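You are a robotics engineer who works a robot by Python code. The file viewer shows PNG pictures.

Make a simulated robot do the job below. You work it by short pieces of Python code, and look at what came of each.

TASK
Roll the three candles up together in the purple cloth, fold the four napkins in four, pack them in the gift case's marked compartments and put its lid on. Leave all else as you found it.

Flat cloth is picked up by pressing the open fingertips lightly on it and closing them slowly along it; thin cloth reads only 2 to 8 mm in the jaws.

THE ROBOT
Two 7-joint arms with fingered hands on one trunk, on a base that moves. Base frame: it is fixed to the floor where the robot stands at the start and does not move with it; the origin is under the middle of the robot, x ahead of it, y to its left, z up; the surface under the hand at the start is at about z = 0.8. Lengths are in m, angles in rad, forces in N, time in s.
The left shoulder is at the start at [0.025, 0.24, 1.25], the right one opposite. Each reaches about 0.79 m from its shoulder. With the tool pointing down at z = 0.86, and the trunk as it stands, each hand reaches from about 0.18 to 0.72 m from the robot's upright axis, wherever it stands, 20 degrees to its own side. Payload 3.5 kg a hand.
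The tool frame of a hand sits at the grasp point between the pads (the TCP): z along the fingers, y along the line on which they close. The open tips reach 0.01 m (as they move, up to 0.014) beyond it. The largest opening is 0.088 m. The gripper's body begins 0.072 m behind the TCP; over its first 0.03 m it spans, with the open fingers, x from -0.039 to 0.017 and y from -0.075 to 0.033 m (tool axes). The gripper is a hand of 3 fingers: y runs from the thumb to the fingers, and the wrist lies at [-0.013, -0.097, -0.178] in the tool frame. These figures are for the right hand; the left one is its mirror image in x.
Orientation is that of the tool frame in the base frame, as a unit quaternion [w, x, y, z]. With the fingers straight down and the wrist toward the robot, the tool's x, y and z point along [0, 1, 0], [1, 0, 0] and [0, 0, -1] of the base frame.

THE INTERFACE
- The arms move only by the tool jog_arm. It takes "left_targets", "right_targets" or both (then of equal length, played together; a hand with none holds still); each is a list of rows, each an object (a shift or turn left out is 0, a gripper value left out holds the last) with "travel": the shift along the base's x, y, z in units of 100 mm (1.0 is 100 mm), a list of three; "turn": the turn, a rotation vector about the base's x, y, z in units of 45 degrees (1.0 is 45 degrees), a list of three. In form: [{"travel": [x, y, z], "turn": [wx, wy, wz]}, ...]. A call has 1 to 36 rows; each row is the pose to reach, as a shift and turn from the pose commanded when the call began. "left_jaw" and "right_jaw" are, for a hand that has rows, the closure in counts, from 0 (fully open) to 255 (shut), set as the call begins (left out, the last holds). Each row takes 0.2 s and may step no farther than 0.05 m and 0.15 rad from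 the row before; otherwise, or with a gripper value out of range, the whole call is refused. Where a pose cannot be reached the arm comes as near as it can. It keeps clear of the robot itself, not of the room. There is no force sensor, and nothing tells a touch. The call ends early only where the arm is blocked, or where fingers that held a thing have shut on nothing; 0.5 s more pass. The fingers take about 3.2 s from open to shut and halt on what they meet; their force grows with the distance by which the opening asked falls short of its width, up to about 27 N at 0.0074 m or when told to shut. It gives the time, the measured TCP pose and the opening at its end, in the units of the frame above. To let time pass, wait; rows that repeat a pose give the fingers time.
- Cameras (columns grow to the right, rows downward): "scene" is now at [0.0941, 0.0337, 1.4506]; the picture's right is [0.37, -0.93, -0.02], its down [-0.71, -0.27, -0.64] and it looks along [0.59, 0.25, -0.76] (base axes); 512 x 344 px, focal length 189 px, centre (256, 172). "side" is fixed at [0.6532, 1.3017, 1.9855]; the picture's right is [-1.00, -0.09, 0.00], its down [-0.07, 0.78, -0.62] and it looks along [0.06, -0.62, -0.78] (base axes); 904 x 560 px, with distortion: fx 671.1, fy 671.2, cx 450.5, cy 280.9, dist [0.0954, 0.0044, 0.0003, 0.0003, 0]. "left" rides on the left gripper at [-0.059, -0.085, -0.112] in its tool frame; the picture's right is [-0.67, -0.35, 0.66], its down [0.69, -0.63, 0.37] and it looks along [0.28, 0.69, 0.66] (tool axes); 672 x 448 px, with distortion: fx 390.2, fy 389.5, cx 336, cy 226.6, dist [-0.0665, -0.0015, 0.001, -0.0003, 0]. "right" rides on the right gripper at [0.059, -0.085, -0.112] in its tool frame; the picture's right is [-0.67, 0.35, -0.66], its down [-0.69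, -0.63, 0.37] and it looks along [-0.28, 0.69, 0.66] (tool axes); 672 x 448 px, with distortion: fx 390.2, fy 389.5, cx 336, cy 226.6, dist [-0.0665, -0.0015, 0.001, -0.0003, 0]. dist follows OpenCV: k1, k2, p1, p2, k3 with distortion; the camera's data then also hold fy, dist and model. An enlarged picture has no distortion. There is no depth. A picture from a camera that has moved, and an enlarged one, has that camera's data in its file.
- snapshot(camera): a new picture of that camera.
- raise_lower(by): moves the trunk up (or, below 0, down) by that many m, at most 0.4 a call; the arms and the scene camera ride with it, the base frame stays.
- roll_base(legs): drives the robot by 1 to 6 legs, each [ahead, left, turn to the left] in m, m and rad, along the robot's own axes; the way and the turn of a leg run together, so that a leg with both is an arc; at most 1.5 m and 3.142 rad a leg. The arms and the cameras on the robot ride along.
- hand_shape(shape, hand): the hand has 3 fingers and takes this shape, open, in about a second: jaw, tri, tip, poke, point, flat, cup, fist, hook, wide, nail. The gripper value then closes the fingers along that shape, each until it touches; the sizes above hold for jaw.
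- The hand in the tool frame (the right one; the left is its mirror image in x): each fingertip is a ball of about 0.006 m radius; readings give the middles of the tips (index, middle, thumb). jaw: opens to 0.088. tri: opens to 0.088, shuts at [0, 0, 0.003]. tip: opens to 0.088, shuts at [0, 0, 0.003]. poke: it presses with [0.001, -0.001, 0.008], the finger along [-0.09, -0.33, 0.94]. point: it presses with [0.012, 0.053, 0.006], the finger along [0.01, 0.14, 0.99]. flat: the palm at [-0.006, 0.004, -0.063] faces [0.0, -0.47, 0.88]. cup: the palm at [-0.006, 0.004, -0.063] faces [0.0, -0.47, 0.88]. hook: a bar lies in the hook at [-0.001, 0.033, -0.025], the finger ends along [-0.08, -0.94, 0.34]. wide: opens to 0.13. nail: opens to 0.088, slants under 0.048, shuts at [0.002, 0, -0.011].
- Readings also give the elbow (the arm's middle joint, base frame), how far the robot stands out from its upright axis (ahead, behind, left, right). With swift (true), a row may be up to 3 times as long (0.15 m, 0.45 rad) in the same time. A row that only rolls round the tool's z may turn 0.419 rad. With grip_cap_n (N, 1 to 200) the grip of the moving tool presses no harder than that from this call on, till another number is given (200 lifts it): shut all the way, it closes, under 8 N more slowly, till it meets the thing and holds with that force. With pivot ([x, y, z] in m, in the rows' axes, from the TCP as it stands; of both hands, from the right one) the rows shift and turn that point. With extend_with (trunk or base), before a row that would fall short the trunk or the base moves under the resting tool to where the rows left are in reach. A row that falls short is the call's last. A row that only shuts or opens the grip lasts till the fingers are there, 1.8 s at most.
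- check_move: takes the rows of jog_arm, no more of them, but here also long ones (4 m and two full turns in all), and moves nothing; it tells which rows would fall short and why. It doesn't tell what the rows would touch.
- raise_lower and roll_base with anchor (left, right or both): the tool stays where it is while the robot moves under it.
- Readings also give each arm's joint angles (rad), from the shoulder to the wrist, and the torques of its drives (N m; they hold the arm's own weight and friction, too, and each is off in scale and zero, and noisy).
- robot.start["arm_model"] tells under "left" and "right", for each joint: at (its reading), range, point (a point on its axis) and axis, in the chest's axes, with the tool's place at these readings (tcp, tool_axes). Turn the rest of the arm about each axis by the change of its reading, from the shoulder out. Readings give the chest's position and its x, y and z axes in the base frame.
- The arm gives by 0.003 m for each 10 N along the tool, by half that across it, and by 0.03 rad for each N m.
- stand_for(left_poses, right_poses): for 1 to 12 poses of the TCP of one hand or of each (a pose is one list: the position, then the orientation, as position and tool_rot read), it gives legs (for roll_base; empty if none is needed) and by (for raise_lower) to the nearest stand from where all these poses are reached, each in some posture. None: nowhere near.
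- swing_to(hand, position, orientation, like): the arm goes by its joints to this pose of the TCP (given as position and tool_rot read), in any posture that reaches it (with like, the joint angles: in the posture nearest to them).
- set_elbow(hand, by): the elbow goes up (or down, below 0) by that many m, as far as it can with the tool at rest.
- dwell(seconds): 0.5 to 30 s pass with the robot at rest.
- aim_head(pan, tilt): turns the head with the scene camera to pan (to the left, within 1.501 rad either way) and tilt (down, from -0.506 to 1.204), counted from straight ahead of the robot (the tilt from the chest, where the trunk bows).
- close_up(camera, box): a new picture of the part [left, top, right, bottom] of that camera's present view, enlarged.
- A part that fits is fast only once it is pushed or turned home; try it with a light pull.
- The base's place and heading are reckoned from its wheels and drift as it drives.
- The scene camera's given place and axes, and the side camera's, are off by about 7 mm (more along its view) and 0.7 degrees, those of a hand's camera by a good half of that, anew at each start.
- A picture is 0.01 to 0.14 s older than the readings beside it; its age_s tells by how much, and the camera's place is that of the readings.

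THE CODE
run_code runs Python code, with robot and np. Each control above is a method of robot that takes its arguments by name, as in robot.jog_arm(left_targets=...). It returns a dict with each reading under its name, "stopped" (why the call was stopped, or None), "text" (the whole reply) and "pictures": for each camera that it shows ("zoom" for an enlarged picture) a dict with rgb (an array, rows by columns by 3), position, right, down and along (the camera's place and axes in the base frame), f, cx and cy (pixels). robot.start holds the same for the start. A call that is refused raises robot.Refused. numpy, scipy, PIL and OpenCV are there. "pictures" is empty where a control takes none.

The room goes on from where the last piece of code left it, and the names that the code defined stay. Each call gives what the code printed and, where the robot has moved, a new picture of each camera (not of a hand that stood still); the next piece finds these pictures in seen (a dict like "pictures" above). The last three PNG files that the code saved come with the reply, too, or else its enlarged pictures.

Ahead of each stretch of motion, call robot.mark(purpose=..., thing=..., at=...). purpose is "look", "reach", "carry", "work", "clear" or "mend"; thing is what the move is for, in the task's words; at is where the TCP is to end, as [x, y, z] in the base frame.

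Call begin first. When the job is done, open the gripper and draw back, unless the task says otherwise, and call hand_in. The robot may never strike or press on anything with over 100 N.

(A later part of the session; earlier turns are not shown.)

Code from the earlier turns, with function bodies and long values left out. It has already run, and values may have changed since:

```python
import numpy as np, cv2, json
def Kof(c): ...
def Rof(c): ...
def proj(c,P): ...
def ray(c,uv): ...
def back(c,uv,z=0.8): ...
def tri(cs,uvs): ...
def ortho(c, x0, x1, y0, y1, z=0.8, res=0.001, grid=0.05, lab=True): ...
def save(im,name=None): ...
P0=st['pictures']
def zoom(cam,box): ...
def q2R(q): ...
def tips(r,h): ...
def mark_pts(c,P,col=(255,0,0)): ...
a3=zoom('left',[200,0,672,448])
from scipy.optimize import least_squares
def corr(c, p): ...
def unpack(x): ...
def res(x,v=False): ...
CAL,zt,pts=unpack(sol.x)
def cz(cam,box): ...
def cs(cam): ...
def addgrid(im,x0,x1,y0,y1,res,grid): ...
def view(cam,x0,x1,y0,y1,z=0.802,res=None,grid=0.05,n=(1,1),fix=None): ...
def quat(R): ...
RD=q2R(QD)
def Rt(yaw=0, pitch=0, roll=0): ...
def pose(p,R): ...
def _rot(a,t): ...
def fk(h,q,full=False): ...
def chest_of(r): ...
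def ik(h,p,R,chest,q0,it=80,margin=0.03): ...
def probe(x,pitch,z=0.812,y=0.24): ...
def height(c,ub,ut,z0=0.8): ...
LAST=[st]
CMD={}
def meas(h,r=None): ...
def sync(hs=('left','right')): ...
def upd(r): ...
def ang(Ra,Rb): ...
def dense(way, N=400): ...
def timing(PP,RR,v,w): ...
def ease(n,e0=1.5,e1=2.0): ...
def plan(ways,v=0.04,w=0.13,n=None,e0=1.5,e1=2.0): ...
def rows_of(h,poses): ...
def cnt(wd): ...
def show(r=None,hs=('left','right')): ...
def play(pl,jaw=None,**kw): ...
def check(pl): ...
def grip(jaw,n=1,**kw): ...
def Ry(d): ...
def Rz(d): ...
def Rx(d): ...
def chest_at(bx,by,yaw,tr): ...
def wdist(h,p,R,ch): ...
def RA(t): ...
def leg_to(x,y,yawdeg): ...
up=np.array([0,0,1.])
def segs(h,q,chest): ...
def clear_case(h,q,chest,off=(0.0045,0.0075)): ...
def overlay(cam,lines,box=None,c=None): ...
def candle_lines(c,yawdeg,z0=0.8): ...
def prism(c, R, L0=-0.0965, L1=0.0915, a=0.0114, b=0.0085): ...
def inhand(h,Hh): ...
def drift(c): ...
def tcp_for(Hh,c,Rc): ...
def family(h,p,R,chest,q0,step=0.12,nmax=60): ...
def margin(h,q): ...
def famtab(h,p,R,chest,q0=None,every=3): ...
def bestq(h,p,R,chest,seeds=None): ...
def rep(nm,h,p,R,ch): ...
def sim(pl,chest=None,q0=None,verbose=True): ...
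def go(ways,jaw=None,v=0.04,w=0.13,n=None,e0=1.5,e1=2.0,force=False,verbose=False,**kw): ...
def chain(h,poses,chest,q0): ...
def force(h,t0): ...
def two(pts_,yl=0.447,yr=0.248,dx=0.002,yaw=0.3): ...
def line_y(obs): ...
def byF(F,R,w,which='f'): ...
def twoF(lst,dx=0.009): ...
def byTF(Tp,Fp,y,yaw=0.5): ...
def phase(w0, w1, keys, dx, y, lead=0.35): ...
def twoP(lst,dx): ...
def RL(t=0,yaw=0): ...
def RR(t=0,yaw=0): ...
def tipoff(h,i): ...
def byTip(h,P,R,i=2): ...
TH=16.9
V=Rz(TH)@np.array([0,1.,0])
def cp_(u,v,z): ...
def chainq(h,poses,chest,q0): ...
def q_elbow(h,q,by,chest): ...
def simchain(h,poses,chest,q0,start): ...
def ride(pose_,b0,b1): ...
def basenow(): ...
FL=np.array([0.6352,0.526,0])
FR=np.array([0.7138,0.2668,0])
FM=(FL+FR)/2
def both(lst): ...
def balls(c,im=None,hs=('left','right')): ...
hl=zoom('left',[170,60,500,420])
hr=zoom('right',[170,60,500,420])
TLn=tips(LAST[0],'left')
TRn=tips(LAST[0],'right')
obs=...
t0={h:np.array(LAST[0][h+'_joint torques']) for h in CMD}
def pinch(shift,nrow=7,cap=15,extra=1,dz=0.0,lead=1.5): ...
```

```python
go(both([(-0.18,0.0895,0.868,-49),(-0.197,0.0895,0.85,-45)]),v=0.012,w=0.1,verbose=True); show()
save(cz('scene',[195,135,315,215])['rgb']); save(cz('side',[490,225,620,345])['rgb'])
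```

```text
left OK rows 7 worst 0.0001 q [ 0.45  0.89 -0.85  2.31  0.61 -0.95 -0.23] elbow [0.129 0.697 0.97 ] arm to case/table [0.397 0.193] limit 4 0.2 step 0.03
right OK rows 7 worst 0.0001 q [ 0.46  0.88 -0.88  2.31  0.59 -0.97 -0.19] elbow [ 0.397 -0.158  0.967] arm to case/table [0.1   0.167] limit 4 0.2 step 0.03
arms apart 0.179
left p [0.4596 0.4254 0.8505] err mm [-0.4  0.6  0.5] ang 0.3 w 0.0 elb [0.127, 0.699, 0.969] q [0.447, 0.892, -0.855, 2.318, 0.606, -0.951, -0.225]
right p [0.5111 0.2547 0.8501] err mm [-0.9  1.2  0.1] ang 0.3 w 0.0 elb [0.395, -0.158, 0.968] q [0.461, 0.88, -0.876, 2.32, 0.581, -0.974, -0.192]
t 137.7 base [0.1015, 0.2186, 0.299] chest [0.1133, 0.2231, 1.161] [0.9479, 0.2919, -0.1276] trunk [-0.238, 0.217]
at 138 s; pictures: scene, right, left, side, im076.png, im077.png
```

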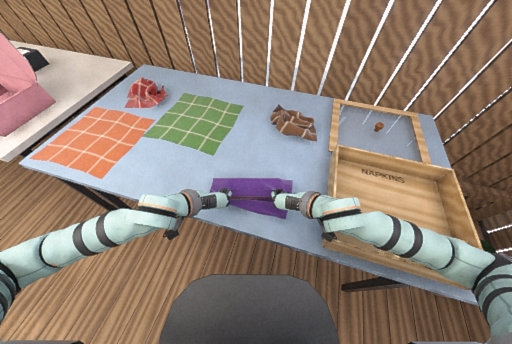

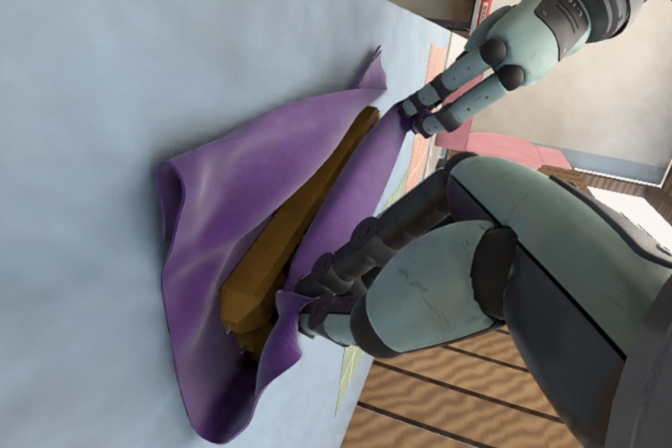

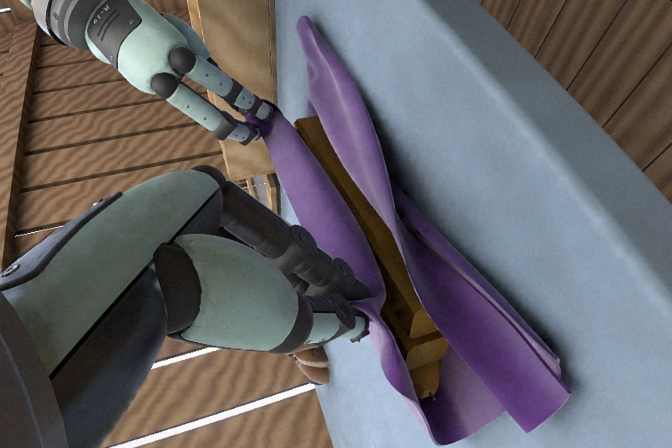

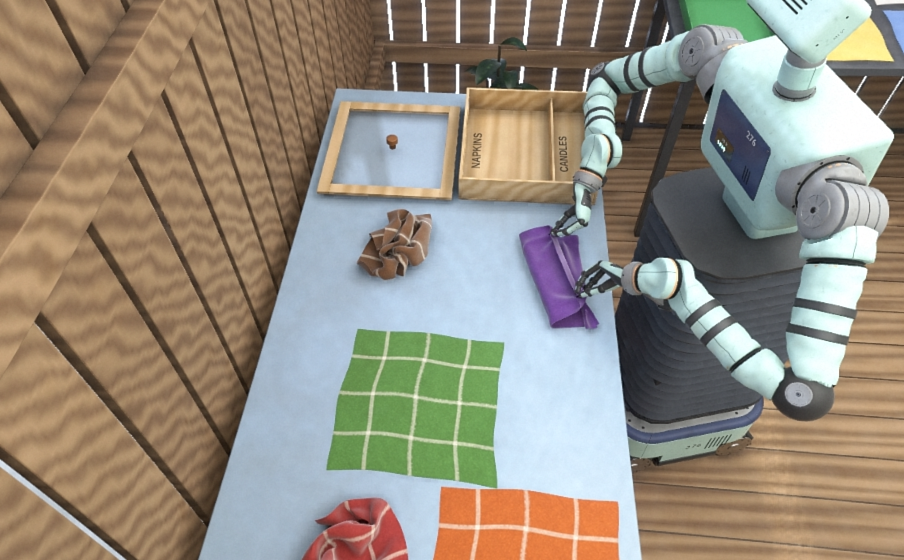

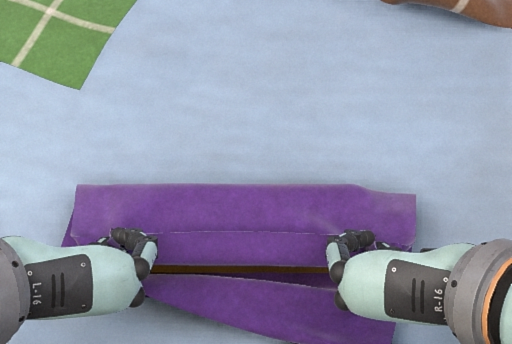

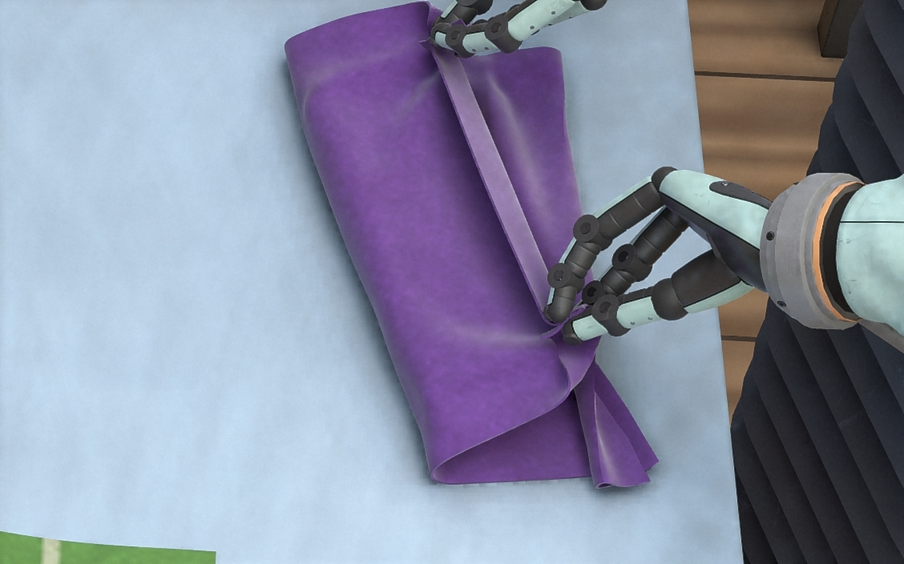

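```python
go(both([(-0.183,0.0895,0.877,-66)]),v=0.012,w=0.1,verbose=True)
save(cz('side',[490,225,620,345])['rgb'])
robot.mark(purpose='clear',thing='purple cloth',at=list(cp_(-0.21,0.1,0.89)))
pl=plan(both([(-0.195,0.10,0.882,-66),(-0.21,0.105,0.892,-60)]),v=0.01,w=0.1,n=6,e0=3); sim(pl)
if sim.ok: play(pl,{'left':0.03,'right':0.03})
show(); save(cz('scene',[195,135,315,225])['rgb']); save(cz('side',[490,225,620,345])['rgb'])
```

```text
left OK rows 6 worst 0.0002 q [ 0.27  0.81 -0.8   2.32  0.12 -0.75 -0.35] elbow [0.089 0.675 0.941] arm to case/table [0.391 0.181] limit 4 0.19 step 0.11
right OK rows 6 worst 0.0002 q [ 0.3   0.81 -0.83  2.32  0.09 -0.78 -0.31] elbow [ 0.353 -0.163  0.939] arm to case/table [0.089 0.141] limit 4 0.19 step 0.12
arms apart 0.179
left BAD rows 7 worst 0.0002 q [ 0.27  0.92 -0.78  2.45  0.29 -0.87 -0.28] elbow [0.08  0.696 0.964] arm to case/table [0.392 0.182] limit 4 0.06 step 0.07
right BAD rows 7 worst 0.0002 q [ 0.29  0.91 -0.8   2.46  0.27 -0.9  -0.25] elbow [ 0.357 -0.184  0.96 ] arm to case/table [0.09  0.142] limit 4 0.06 step 0.07
arms apart 0.181
left p [0.4724 0.4293 0.877 ] err mm [-1.   0.5  0. ] ang 0.3 w 0.0 elb [0.088, 0.676, 0.941] q [0.276, 0.817, -0.803, 2.328, 0.129, -0.763, -0.346]
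right p [0.5246 0.2588 0.8776] err mm [-0.8  1.2  0.6] ang 0.1 w 0.0 elb [0.35, -0.162, 0.939] q [0.29, 0.806, -0.827, 2.328, 0.094, -0.787, -0.307]
t 139.4 base [0.1015, 0.2186, 0.299] chest [0.1127, 0.2229, 1.161] [0.948, 0.292, -0.127] trunk [-0.238, 0.217]
at 139 s; pictures: scene, right, left, side, im078.png, im079.png, im080.png
```

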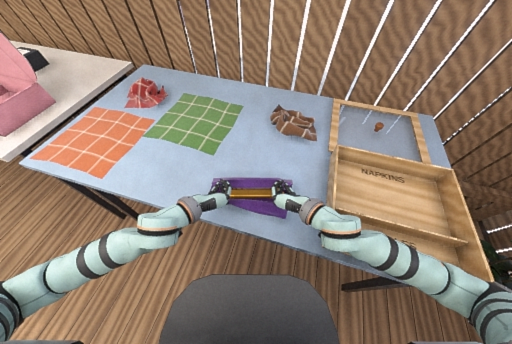

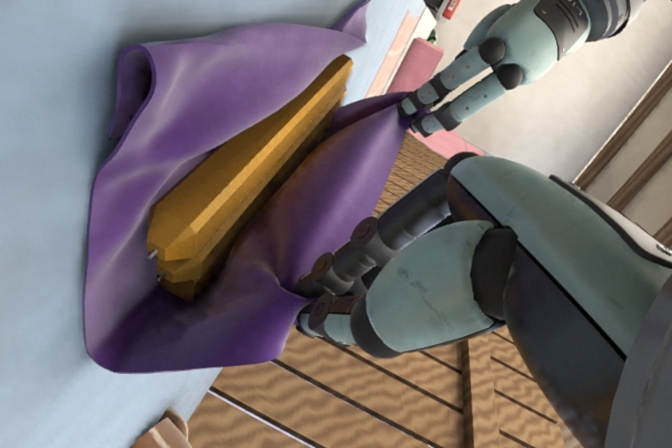

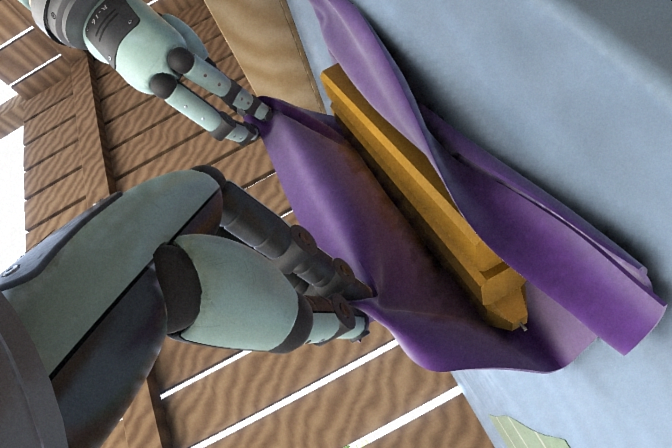

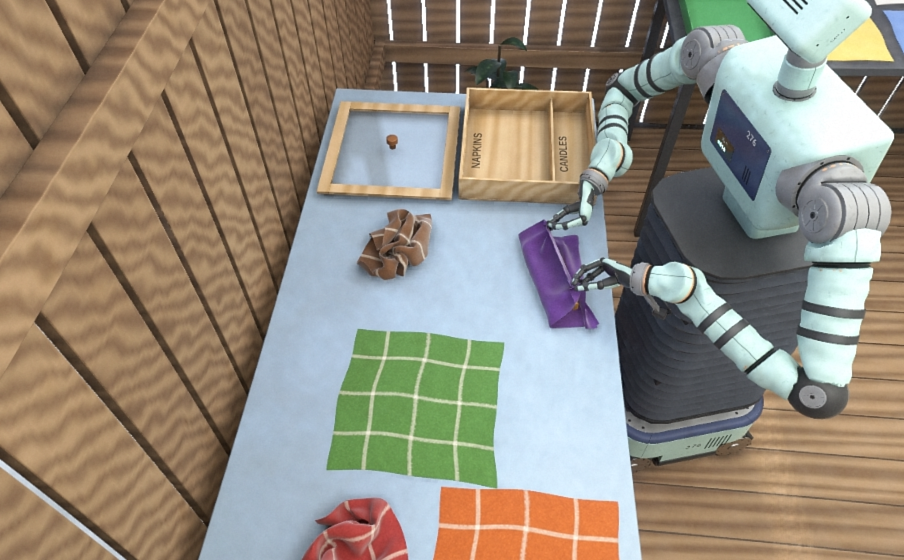

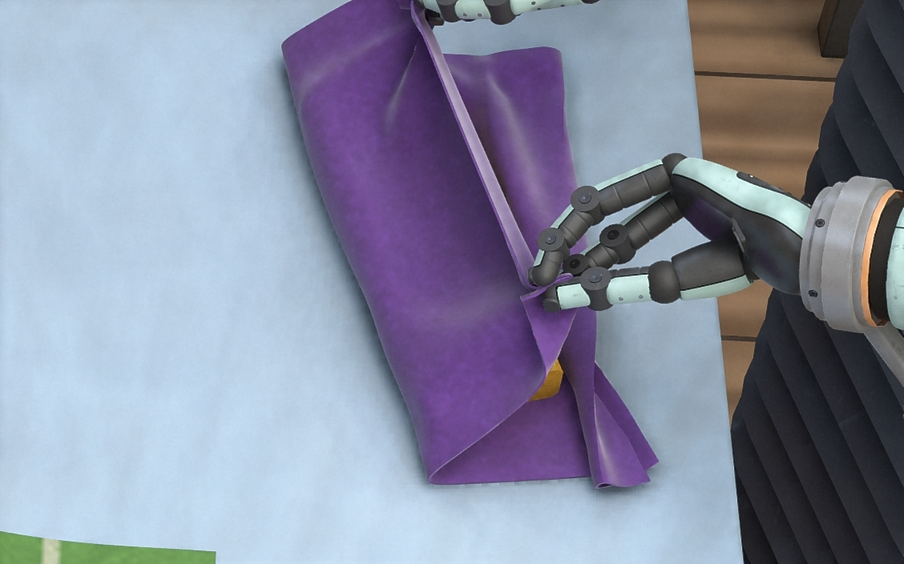

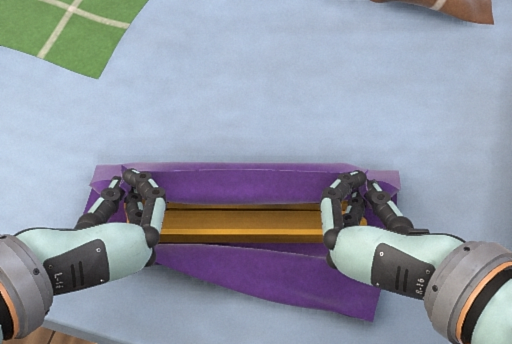

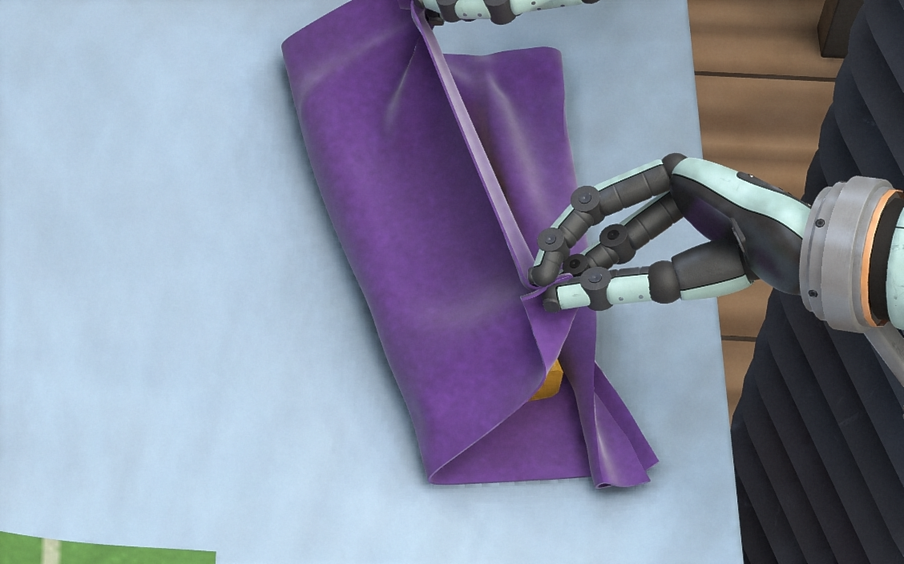

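```python
pl=plan(both([(-0.192,0.093,0.876,-62)]),v=0.004,w=0.1,n=5,e0=3); sim(pl)
if sim.ok: play(pl,{'left':0.03,'right':0.03})
show(); save(cz('scene',[195,135,315,225])['rgb']); save(cz('side',[490,225,620,345])['rgb'])
```

```text
left OK rows 5 worst 0.0002 q [ 0.29  0.85 -0.81  2.35  0.22 -0.81 -0.32] elbow [0.09  0.683 0.949] arm to case/table [0.391 0.182] limit 4 0.16 step 0.03
right OK rows 5 worst 0.0002 q [ 0.31  0.84 -0.83  2.35  0.19 -0.84 -0.28] elbow [ 0.358 -0.168  0.946] arm to case/table [0.089 0.142] limit 4 0.16 step 0.03
arms apart 0.179
left p [0.4635 0.4303 0.8761] err mm [-0.3  0.7  0.1] ang 0.1 w 0.0306 elb [0.09, 0.684, 0.949] q [0.29, 0.85, -0.805, 2.361, 0.222, -0.815, -0.318]
right p [0.5177 0.2531 0.876 ] err mm [-0.1  1.5  0. ] ang 0.3 w 0.0288 elb [0.355, -0.167, 0.946] q [0.304, 0.836, -0.829, 2.361, 0.185, -0.841, -0.283]
t 140.8 base [0.1015, 0.2186, 0.299] chest [0.1127, 0.2228, 1.161] [0.948, 0.292, -0.127] trunk [-0.238, 0.217]
at 141 s; pictures: scene, right, left, side, im081.png, im082.png
```

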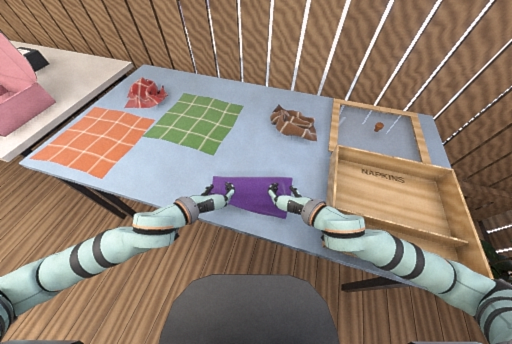

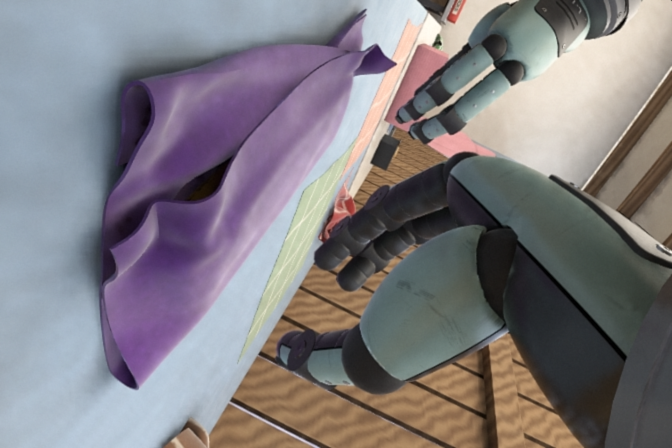

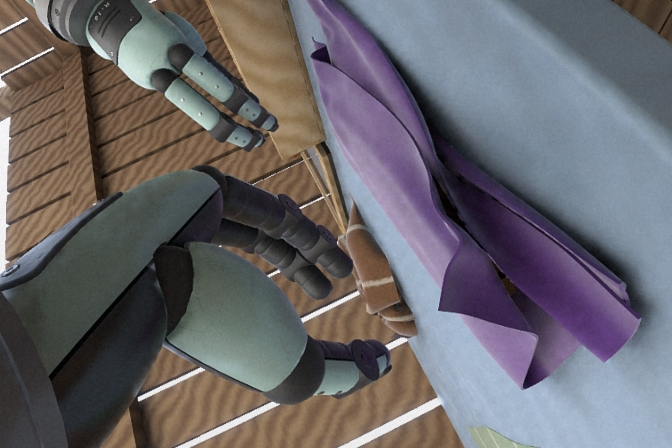

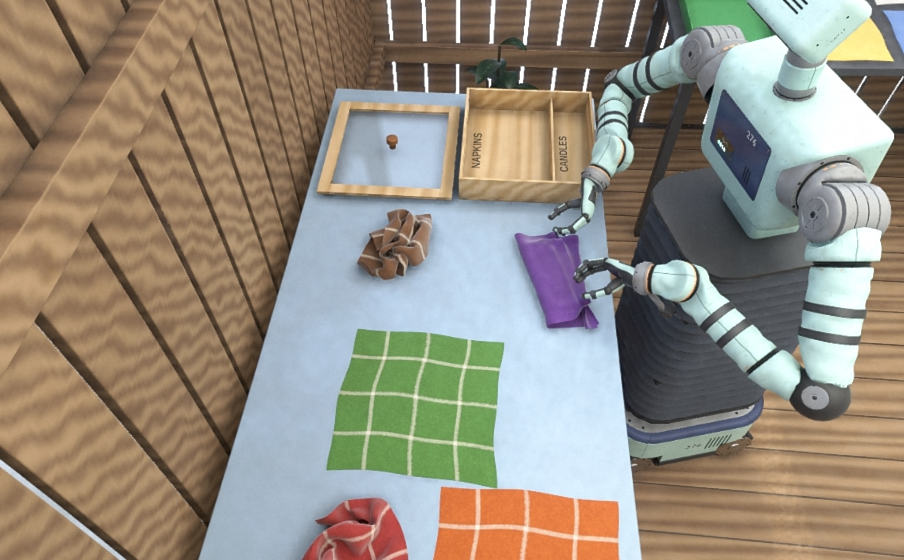

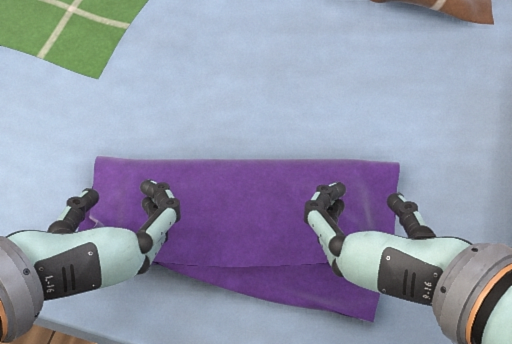

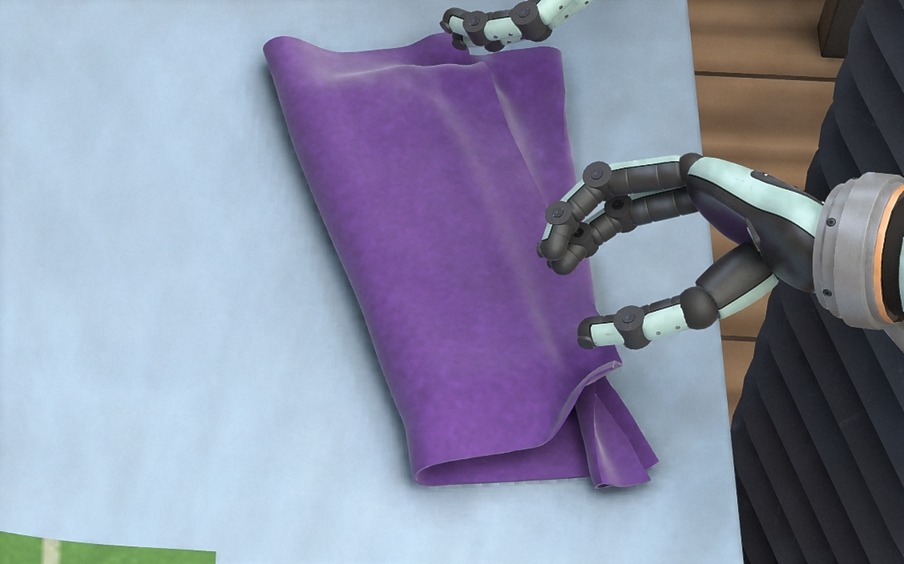

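```python
save(view('scene',0.39,0.62,0.17,0.53,z=0.802,res=0.0004,grid=0.02))
save(view('side',0.39,0.62,0.17,0.53,z=0.802,res=0.0004,grid=0.02,fix=drift))
r1=cz('right',[60,0,420,260]); l1=cz('left',[380,90,672,400]); save(np.concatenate([r1['rgb'],l1['rgb']],1))
```

```text
at 141 s; pictures: im083.png, im084.png, im085.png
```

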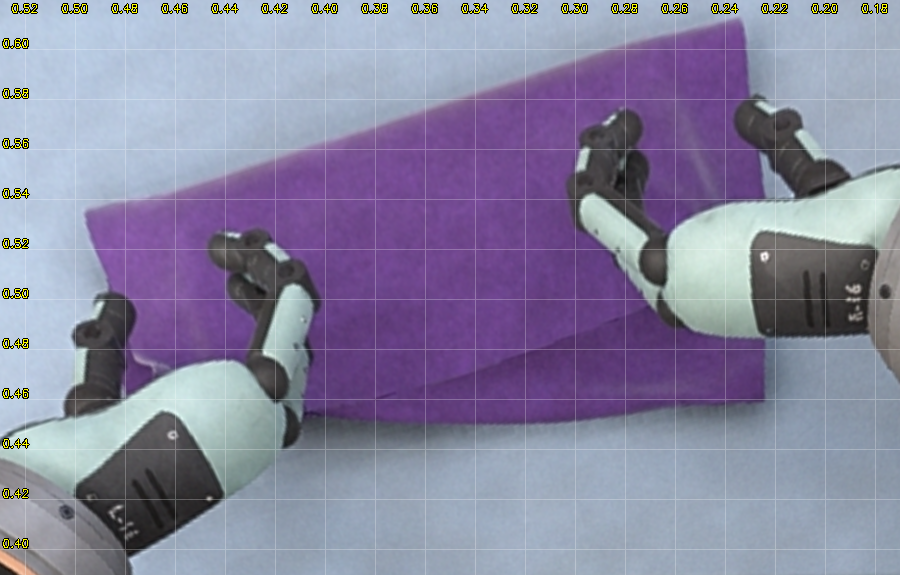

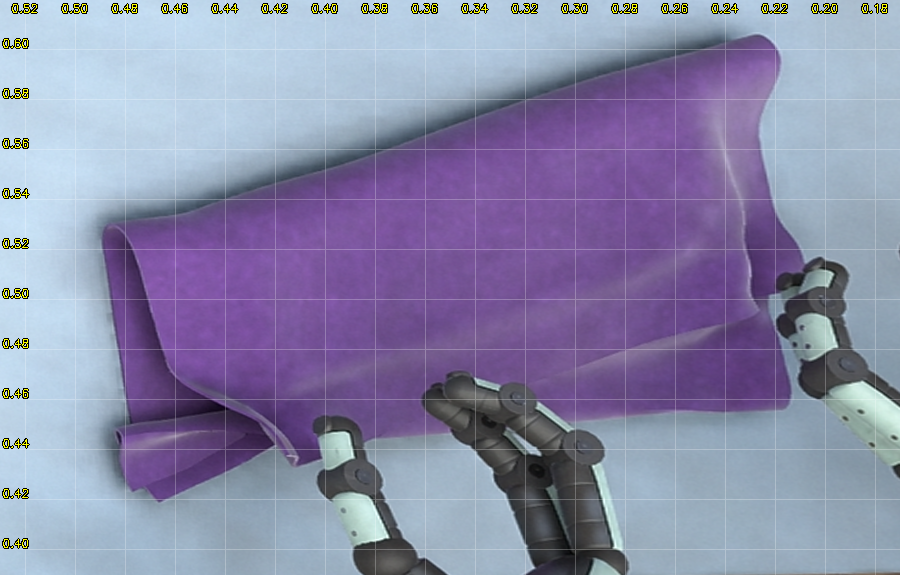

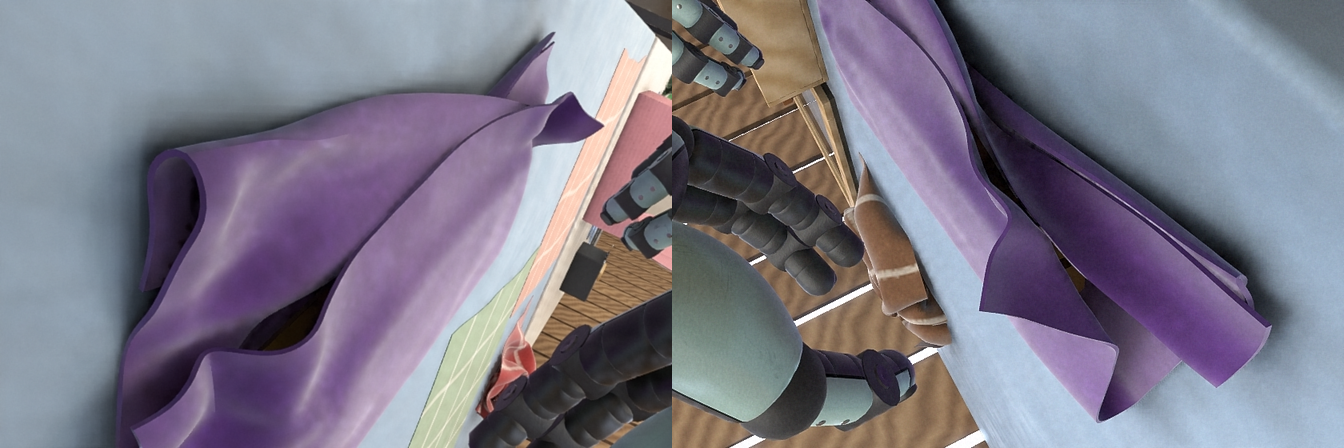

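```python
C0=cp_(-0.154,0.0,0); print(C0)
def gp(c,yaw,pitch,v,h,tilt=15):
    s=1 if h=='left' else -1
    R=Rz(yaw)@Ry(-pitch)@Rx(-s*tilt)@RD
    return (np.array(c)+Rz(yaw)@[0,s*v,0],R)
print(gp([0,0,0],0,0,0,'left')[1]@[0,0,-1])
pre={'left':([0.50,0.44,0.90],Rt(-20,0,-10)),'right':([0.56,0.24,0.90],Rt(45,0,10))}
for b2 in ((0.095,0.365,1),(0.075,0.365,1)):
  ch=chest_at(*b2,-0.09); print(b2)
  for h,Rf,s in (('left',RL,1),('right',RR,-1)):
    t,Q=simchain(h,[pre[h]],chest_of(LAST[0]),LAST[0][h+'_joint angles'],CMD[h]); print(h,t,segs(h,Q[-1],chest_of(LAST[0]))[3])
    xs=0.405; yc=0.37
    seq=[gp(C0+up*0.86,TH,-12,0.06,h),gp(C0+up*0.8165,TH,0,0.06,h),gp([0.48,0.36,0.93],8,-15,0.06,h),gp([xs,yc,1.005],1,-28,0.06,h),gp([xs+0.09,yc,0.90],1,-12,0.06,h),gp([xs+0.175,yc,0.8165],1,0,0.06,h),gp([xs+0.17,yc,0.87],1,0,0.07,h),
      (np.array([0.45,yc+0.107*s,0.81]),Rf(-30,1)),(np.array([0.53,yc+0.09*s,0.89]),Rf(0,1)),(np.array([0.60,yc+0.09*s,0.876]),Rf(36,1))]
    for by in (0.06,0,-0.06):
        q=q_elbow(h,Q[-1],by,chest_of(LAST[0])); print('  ',by,simchain(h,seq,ch,q,ride(pre[h],basenow(),b2))[0])
    print('  ride',ride(pre[h],basenow(),b2)[0])
```

```text
[0.5272 0.3516 0.    ]
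[0.     0.2588 0.9659]
(0.095, 0.365, 1)
left worst 0.0001 lim q4 0.15 elbz 0.93..0.95 min|q6| 0.81 step 0.11 q2min 0.61 clear [0.394 0.193] [0.203  0.6489 0.9481]
   0.06 worst 0.0002 lim q5 0.03 elbz 0.91..1.11 min|q6| 0.88 step 0.36 q2min 0.39 clear [0.35  0.133]
   0 worst 0.0002 lim q6 0.03 elbz 0.88..1.08 min|q6| 0.95 step 0.53 q2min 0.12 clear [0.35  0.126]
   -0.06 worst 0.1110 lim q6 0.03 elbz 0.86..1.07 min|q6| 1.02 step 0.41 q2min -0.37 clear [0.35  0.124]
  ride [0.5393 0.467  0.9   ]
right worst 0.0001 lim q4 0.14 elbz 0.92..0.95 min|q6| 0.84 step 0.10 q2min 0.53 clear [0.054 0.116] [ 0.4034 -0.0745  0.9241]
   0.06 worst 0.0002 lim q5 0.03 elbz 0.93..1.14 min|q6| 0.78 step 0.41 q2min 0.49 clear [0.088 0.14 ]
   0 worst 0.0002 lim q5 0.04 elbz 0.89..1.08 min|q6| 0.94 step 0.44 q2min 0.23 clear [0.079 0.121]
   -0.06 worst 0.1153 lim q6 0.03 elbz 0.86..1.07 min|q6| 1.03 step 0.37 q2min -0.37 clear [0.087 0.118]
  ride [0.5414 0.2582 0.9   ]
(0.075, 0.365, 1)
left worst 0.0001 lim q4 0.15 elbz 0.93..0.95 min|q6| 0.81 step 0.11 q2min 0.61 clear [0.394 0.193] [0.203  0.6489 0.9481]
   0.06 worst 0.0037 lim q5 0.03 elbz 0.92..1.11 min|q6| 0.85 step 0.40 q2min 0.26 clear [0.35  0.142]
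   0 worst 0.0037 lim q5 0.03 elbz 0.89..1.09 min|q6| 0.96 step 0.55 q2min 0.07 clear [0.35  0.133]
   -0.06 worst 0.1095 lim q6 0.03 elbz 0.87..1.09 min|q6| 1.03 step 0.41 q2min -0.37 clear [0.35 0.13]
  ride [0.5193 0.467  0.9   ]
right worst 0.0001 lim q4 0.14 elbz 0.92..0.95 min|q6| 0.84 step 0.10 q2min 0.53 clear [0.054 0.116] [ 0.4034 -0.0745  0.9241]
   0.06 worst 0.0005 lim q5 0.03 elbz 0.94..1.13 min|q6| 0.77 step 0.40 q2min 0.27 clear [0.093 0.147]
   0 worst 0.0005 lim q5 0.03 elbz 0.89..1.09 min|q6| 0.94 step 0.41 q2min 0.22 clear [0.085 0.128]
   -0.06 worst 0.1138 lim q6 0.03 elbz 0.87..1.09 min|q6| 1.04 step 0.39 q2min -0.37 clear [0.093 0.124]
  ride [0.5214 0.2582 0.9   ]
at 141 s; pictures: none, as the robot has not moved
```

```python
for b2 in ((0.085,0.365,1),(0.06,0.365,1)):
  ch=chest_at(*b2,-0.09); print(b2)
  for h,Rf,s in (('left',RL,1),('right',RR,-1)):
   for by in (0.08,0.14):
    q=q_elbow(h,LAST[0][h+'_joint angles'],by,chest_of(LAST[0]))
    t,Q=simchain(h,[pre[h]],chest_of(LAST[0]),q,CMD[h]); print(h,by,t)
    xs=0.405; yc=0.37
    seq=[gp(C0+up*0.86,TH,-12,0.06,h),gp(C0+up*0.8165,TH,0,0.06,h),gp([0.48,0.36,0.93],8,-15,0.06,h),gp([xs,yc,1.005],1,-28,0.06,h),gp([xs+0.09,yc,0.90],1,-12,0.06,h),gp([xs+0.175,yc,0.8165],1,0,0.06,h),gp([xs+0.17,yc,0.87],1,0,0.07,h)]
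    t,Q=simchain(h,seq,ch,Q[-1],ride(pre[h],basenow(),b2)); print('    lift',t)
    seq2=[(np.array([0.45,yc+0.107*s,0.81]),Rf(-38,1)),(np.array([0.53,yc+0.09*s,0.895]),Rf(-8,1)),(np.array([0.595,yc+0.09*s,0.882]),Rf(20,1))]
    print('    fold',simchain(h,seq2,ch,Q[-1],seq[-1])[0])
```

```text
(0.085, 0.365, 1)
left 0.08 worst 0.0002 lim q4 0.13 elbz 1.03..1.08 min|q6| 0.90 step 0.14 q2min 1.01 clear [0.394 0.193]
    lift worst 0.0001 lim q4 0.12 elbz 0.98..1.14 min|q6| 1.13 step 0.24 q2min 0.63 clear [0.347 0.186]
    fold worst 0.0002 lim q5 0.03 elbz 1.00..1.23 min|q6| 0.31 step 0.85 q2min 0.71 clear [0.418 0.161]
left 0.14 worst 0.0002 lim q4 0.13 elbz 1.09..1.16 min|q6| 0.80 step 0.13 q2min 1.09 clear [0.394 0.193]
    lift worst 0.0002 lim q4 0.11 elbz 1.07..1.22 min|q6| 0.80 step 0.25 q2min 0.68 clear [0.347 0.191]
    fold worst 0.0002 lim q3 0.03 elbz 1.08..1.30 min|q6| 0.13 step 0.32 q2min 0.48 clear [0.418 0.161]
right 0.08 worst 0.0001 lim q4 0.13 elbz 1.03..1.06 min|q6| 0.95 step 0.11 q2min 1.00 clear [0.104 0.171]
    lift worst 0.0001 lim q4 0.11 elbz 1.00..1.14 min|q6| 1.22 step 0.21 q2min 0.71 clear [0.123 0.187]
    fold worst 0.0002 lim q3 0.03 elbz 1.01..1.32 min|q6| 0.26 step 0.55 q2min 0.50 clear [0.119 0.16 ]
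right 0.14 worst 0.0002 lim q4 0.12 elbz 1.09..1.15 min|q6| 0.94 step 0.11 q2min 1.06 clear [0.104 0.171]
    lift worst 0.0002 lim q4 0.10 elbz 1.08..1.23 min|q6| 0.94 step 0.24 q2min 0.83 clear [0.144 0.187]
    fold worst 0.0002 lim q3 0.03 elbz 1.09..1.30 min|q6| 0.14 step 0.31 q2min 0.50 clear [0.119 0.16 ]
(0.06, 0.365, 1)
left 0.08 worst 0.0002 lim q4 0.13 elbz 1.03..1.08 min|q6| 0.90 step 0.14 q2min 1.01 clear [0.394 0.193]
    lift worst 0.0001 lim q4 0.21 elbz 0.99..1.14 min|q6| 1.13 step 0.22 q2min 0.62 clear [0.347 0.191]
    fold worst 0.0002 lim q3 0.03 elbz 1.00..1.31 min|q6| 0.15 step 0.61 q2min 0.42 clear [0.418 0.161]
left 0.14 worst 0.0002 lim q4 0.13 elbz 1.09..1.16 min|q6| 0.80 step 0.13 q2min 1.09 clear [0.394 0.193]
    lift worst 0.0002 lim q4 0.20 elbz 1.08..1.22 min|q6| 0.80 step 0.23 q2min 0.68 clear [0.347 0.191]
    fold worst 0.0001 lim q3 0.03 elbz 1.09..1.30 min|q6| 0.04 step 0.32 q2min 0.42 clear [0.418 0.161]
right 0.08 worst 0.0001 lim q4 0.13 elbz 1.03..1.06 min|q6| 0.95 step 0.11 q2min 1.00 clear [0.104 0.171]
    lift worst 0.0001 lim q4 0.20 elbz 1.00..1.14 min|q6| 1.18 step 0.20 q2min 0.69 clear [0.124 0.187]
    fold worst 0.0002 lim q3 0.03 elbz 1.01..1.31 min|q6| 0.11 step 0.50 q2min 0.45 clear [0.119 0.16 ]
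right 0.14 worst 0.0002 lim q4 0.12 elbz 1.09..1.15 min|q6| 0.94 step 0.11 q2min 1.06 clear [0.104 0.171]
    lift worst 0.0002 lim q4 0.19 elbz 1.08..1.23 min|q6| 0.94 step 0.24 q2min 0.81 clear [0.145 0.187]
    fold worst 0.0001 lim q3 0.03 elbz 1.09..1.30 min|q6| 0.04 step 0.31 q2min 0.45 clear [0.119 0.16 ]
at 141 s; pictures: none, as the robot has not moved
```

```python
robot.mark(purpose='mend',thing='candles in the purple cloth',at=list(gp(C0+up*0.8165,TH,0,0.06,'left')[0]))
upd(robot.set_elbow(hand='left',by=0.07)); upd(robot.set_elbow(hand='right',by=0.08)); sync()
pre={'left':([0.525,0.435,0.895],Rt(-5,0,-12)),'right':([0.59,0.27,0.895],Rt(45,0,12))}
pl=plan({h:[pre[h]] for h in pre},n=12); sim(pl); t=check(pl); print(t[:40])
if t.startswith('every'): play(pl,{'left':0.088,'right':0.088})
r=upd(robot.roll_base(legs=[leg_to(0.06,0.365,1)])); print(r['stopped']); sync(); show()
save(view('scene',0.39,0.62,0.17,0.53,z=0.802,res=0.0004,grid=0.02))
save(view('side',0.39,0.62,0.17,0.53,z=0.802,res=0.0004,grid=0.02,fix=drift))
```

```text
left BAD rows 15 worst 0.0001 q [ 0.76  0.74 -0.68  2.05  1.19 -1.52  1.24] elbow [0.225 0.676 0.99 ] arm to case/table [0.386 0.193] limit 4 0.15 step 0.11
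right BAD rows 15 worst 0.0002 q [ 0.94  0.93 -0.91  1.98  1.27 -1.21  1.11] elbow [ 0.49  -0.113  1.053] arm to case/table [0.106 0.173] limit 4 0.15 step 0.12
arms apart 0.168
every row is in reach
left fingertips at
None
left p [0.5261 0.4596 0.8947] err mm [0. 0. 0.] ang 0.0 w 0.0832 elb [0.309, 0.778, 0.992] q [0.768, 0.749, -0.691, 2.063, 1.199, -1.531, 1.25]
right p [0.5417 0.2826 0.8954] err mm [0. 0. 0.] ang 0.0 w 0.0799 elb [0.336, -0.056, 1.056] q [0.951, 0.941, -0.913, 1.995, 1.283, -1.216, 1.112]
t 148.6 base [0.0607, 0.3734, 0.009] chest [0.0721, 0.3732, 1.1609] [0.9917, 0.01, -0.1285] trunk [-0.237, 0.217]
at 149 s; pictures: scene, right, left, side, im086.png, im087.png
```

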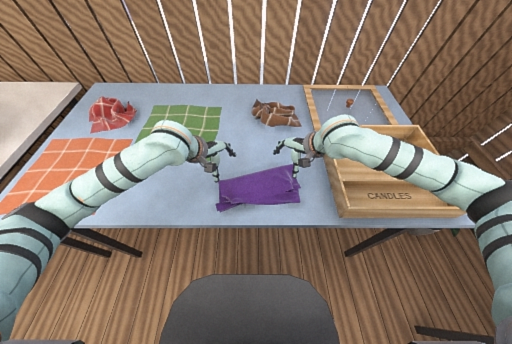

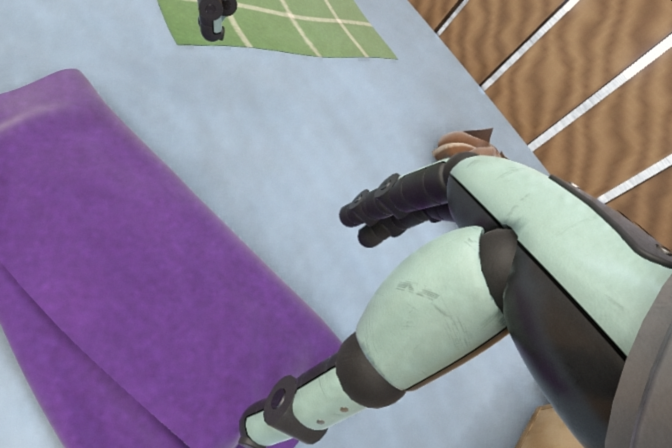

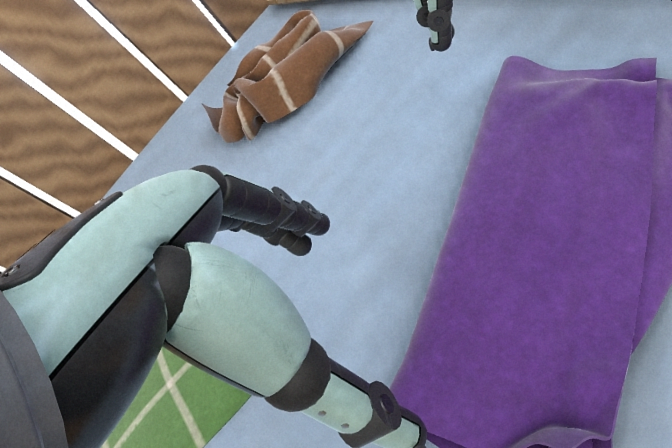

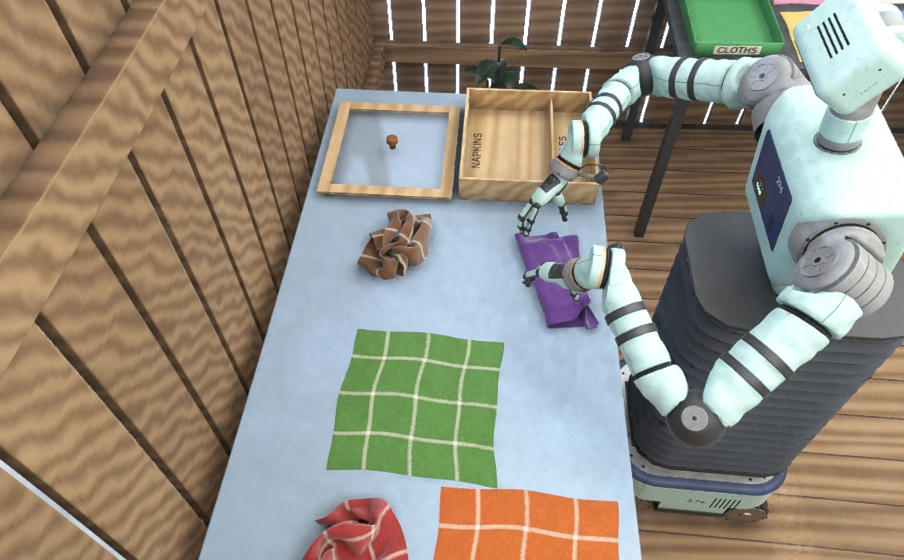

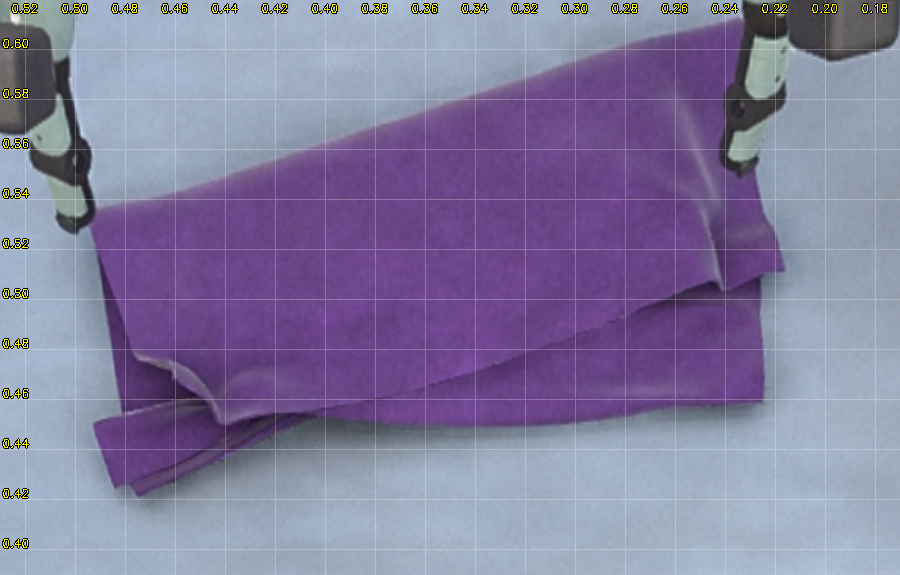

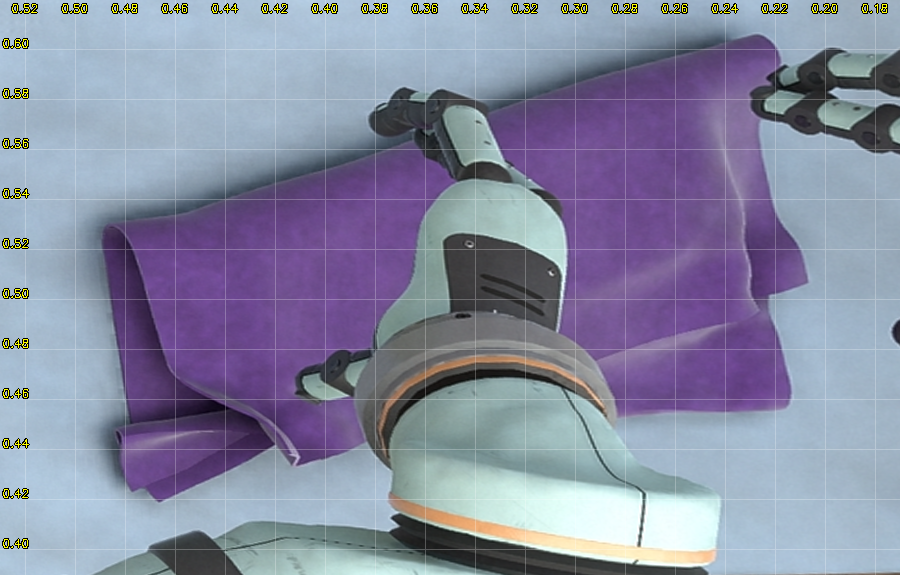

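```python
OFF=[0.003,0.005]; FM=FM+[0.0005,0.001,0]; C0=cp_(-0.1545,0.0,0)
def G(lst,v=0.062): return {h:[gp(c,yaw,pit,v,h) for c,yaw,pit in lst] for h in ('left','right')}
go(G([(C0+up*0.865,TH,-4),(C0+up*0.84,TH,0)]),v=0.02,verbose=True); show()
save(cz('side',[490,225,620,345])['rgb'])
go(G([(C0+up*0.8175,TH,0)]),v=0.01); show()
grip({'left':0.05,'right':0.05},grip_cap_n=14); show()
save(cz('side',[490,225,620,345])['rgb']); save(cz('scene',[205,150,315,225])['rgb'])
```

```text
left OK rows 9 worst 0.0002 q [ 0.71  0.45 -0.9   2.02  0.79 -2.    2.2 ] elbow [0.302 0.7   0.935] arm to case/table [0.353 0.155] limit 4 0.42 step 0.2
right OK rows 9 worst 0.0002 q [ 0.84  0.83 -0.95  1.93  1.   -1.2   1.36] elbow [ 0.326 -0.04   1.011] arm to case/table [0.142 0.208] limit 4 0.53 step 0.08
arms apart 0.068
left p [0.5091 0.4111 0.8396] err mm [-0.  -0.7 -0.4] ang 0.3 w 0.0832 elb [0.3, 0.698, 0.933] q [0.702, 0.44, -0.895, 2.026, 0.787, -2.018, 2.194]
right p [0.545  0.2926 0.8404] err mm [-0.2 -0.6  0.4] ang 0.2 w 0.0799 elb [0.324, -0.04, 1.013] q [0.836, 0.833, -0.942, 1.941, 1.004, -1.203, 1.36]
t 153.2 base [0.0607, 0.3733, 0.009] chest [0.0718, 0.3725, 1.1609] [0.9917, 0.0099, -0.1282] trunk [-0.237, 0.217]
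left p [0.5091 0.4116 0.8174] err mm [-0.  -0.2 -0.1] ang 0.2 w 0.0832 elb [0.297, 0.703, 0.932] q [0.696, 0.459, -0.946, 1.986, 0.724, -1.923, 2.189]
right p [0.5452 0.2925 0.8173] err mm [ 0.  -0.7 -0.2] ang 0.2 w 0.0799 elb [0.318, -0.036, 1.002] q [0.803, 0.808, -0.956, 1.897, 0.948, -1.15, 1.328]
t 154.7 base [0.0607, 0.3733, 0.009] chest [0.0721, 0.3725, 1.1606] [0.9916, 0.0099, -0.1287] trunk [-0.237, 0.217]
left p [0.5086 0.4111 0.8183] err mm [-0.5 -0.7  0.8] ang 0.3 w 0.0644 elb [0.298, 0.703, 0.933] q [0.698, 0.459, -0.944, 1.984, 0.73, -1.925, 2.187]
right p [0.5453 0.2928 0.8179] err mm [ 0.1 -0.4  0.4] ang 0.2 w 0.0637 elb [0.319, -0.036, 1.002] q [0.806, 0.806, -0.958, 1.894, 0.953, -1.152, 1.326]
t 156.6 base [0.0607, 0.3733, 0.009] chest [0.0711, 0.3724, 1.1607] [0.9918, 0.0099, -0.1278] trunk [-0.237, 0.217]
at 157 s; pictures: scene, right, left, side, im088.png, im089.png, im090.png
```

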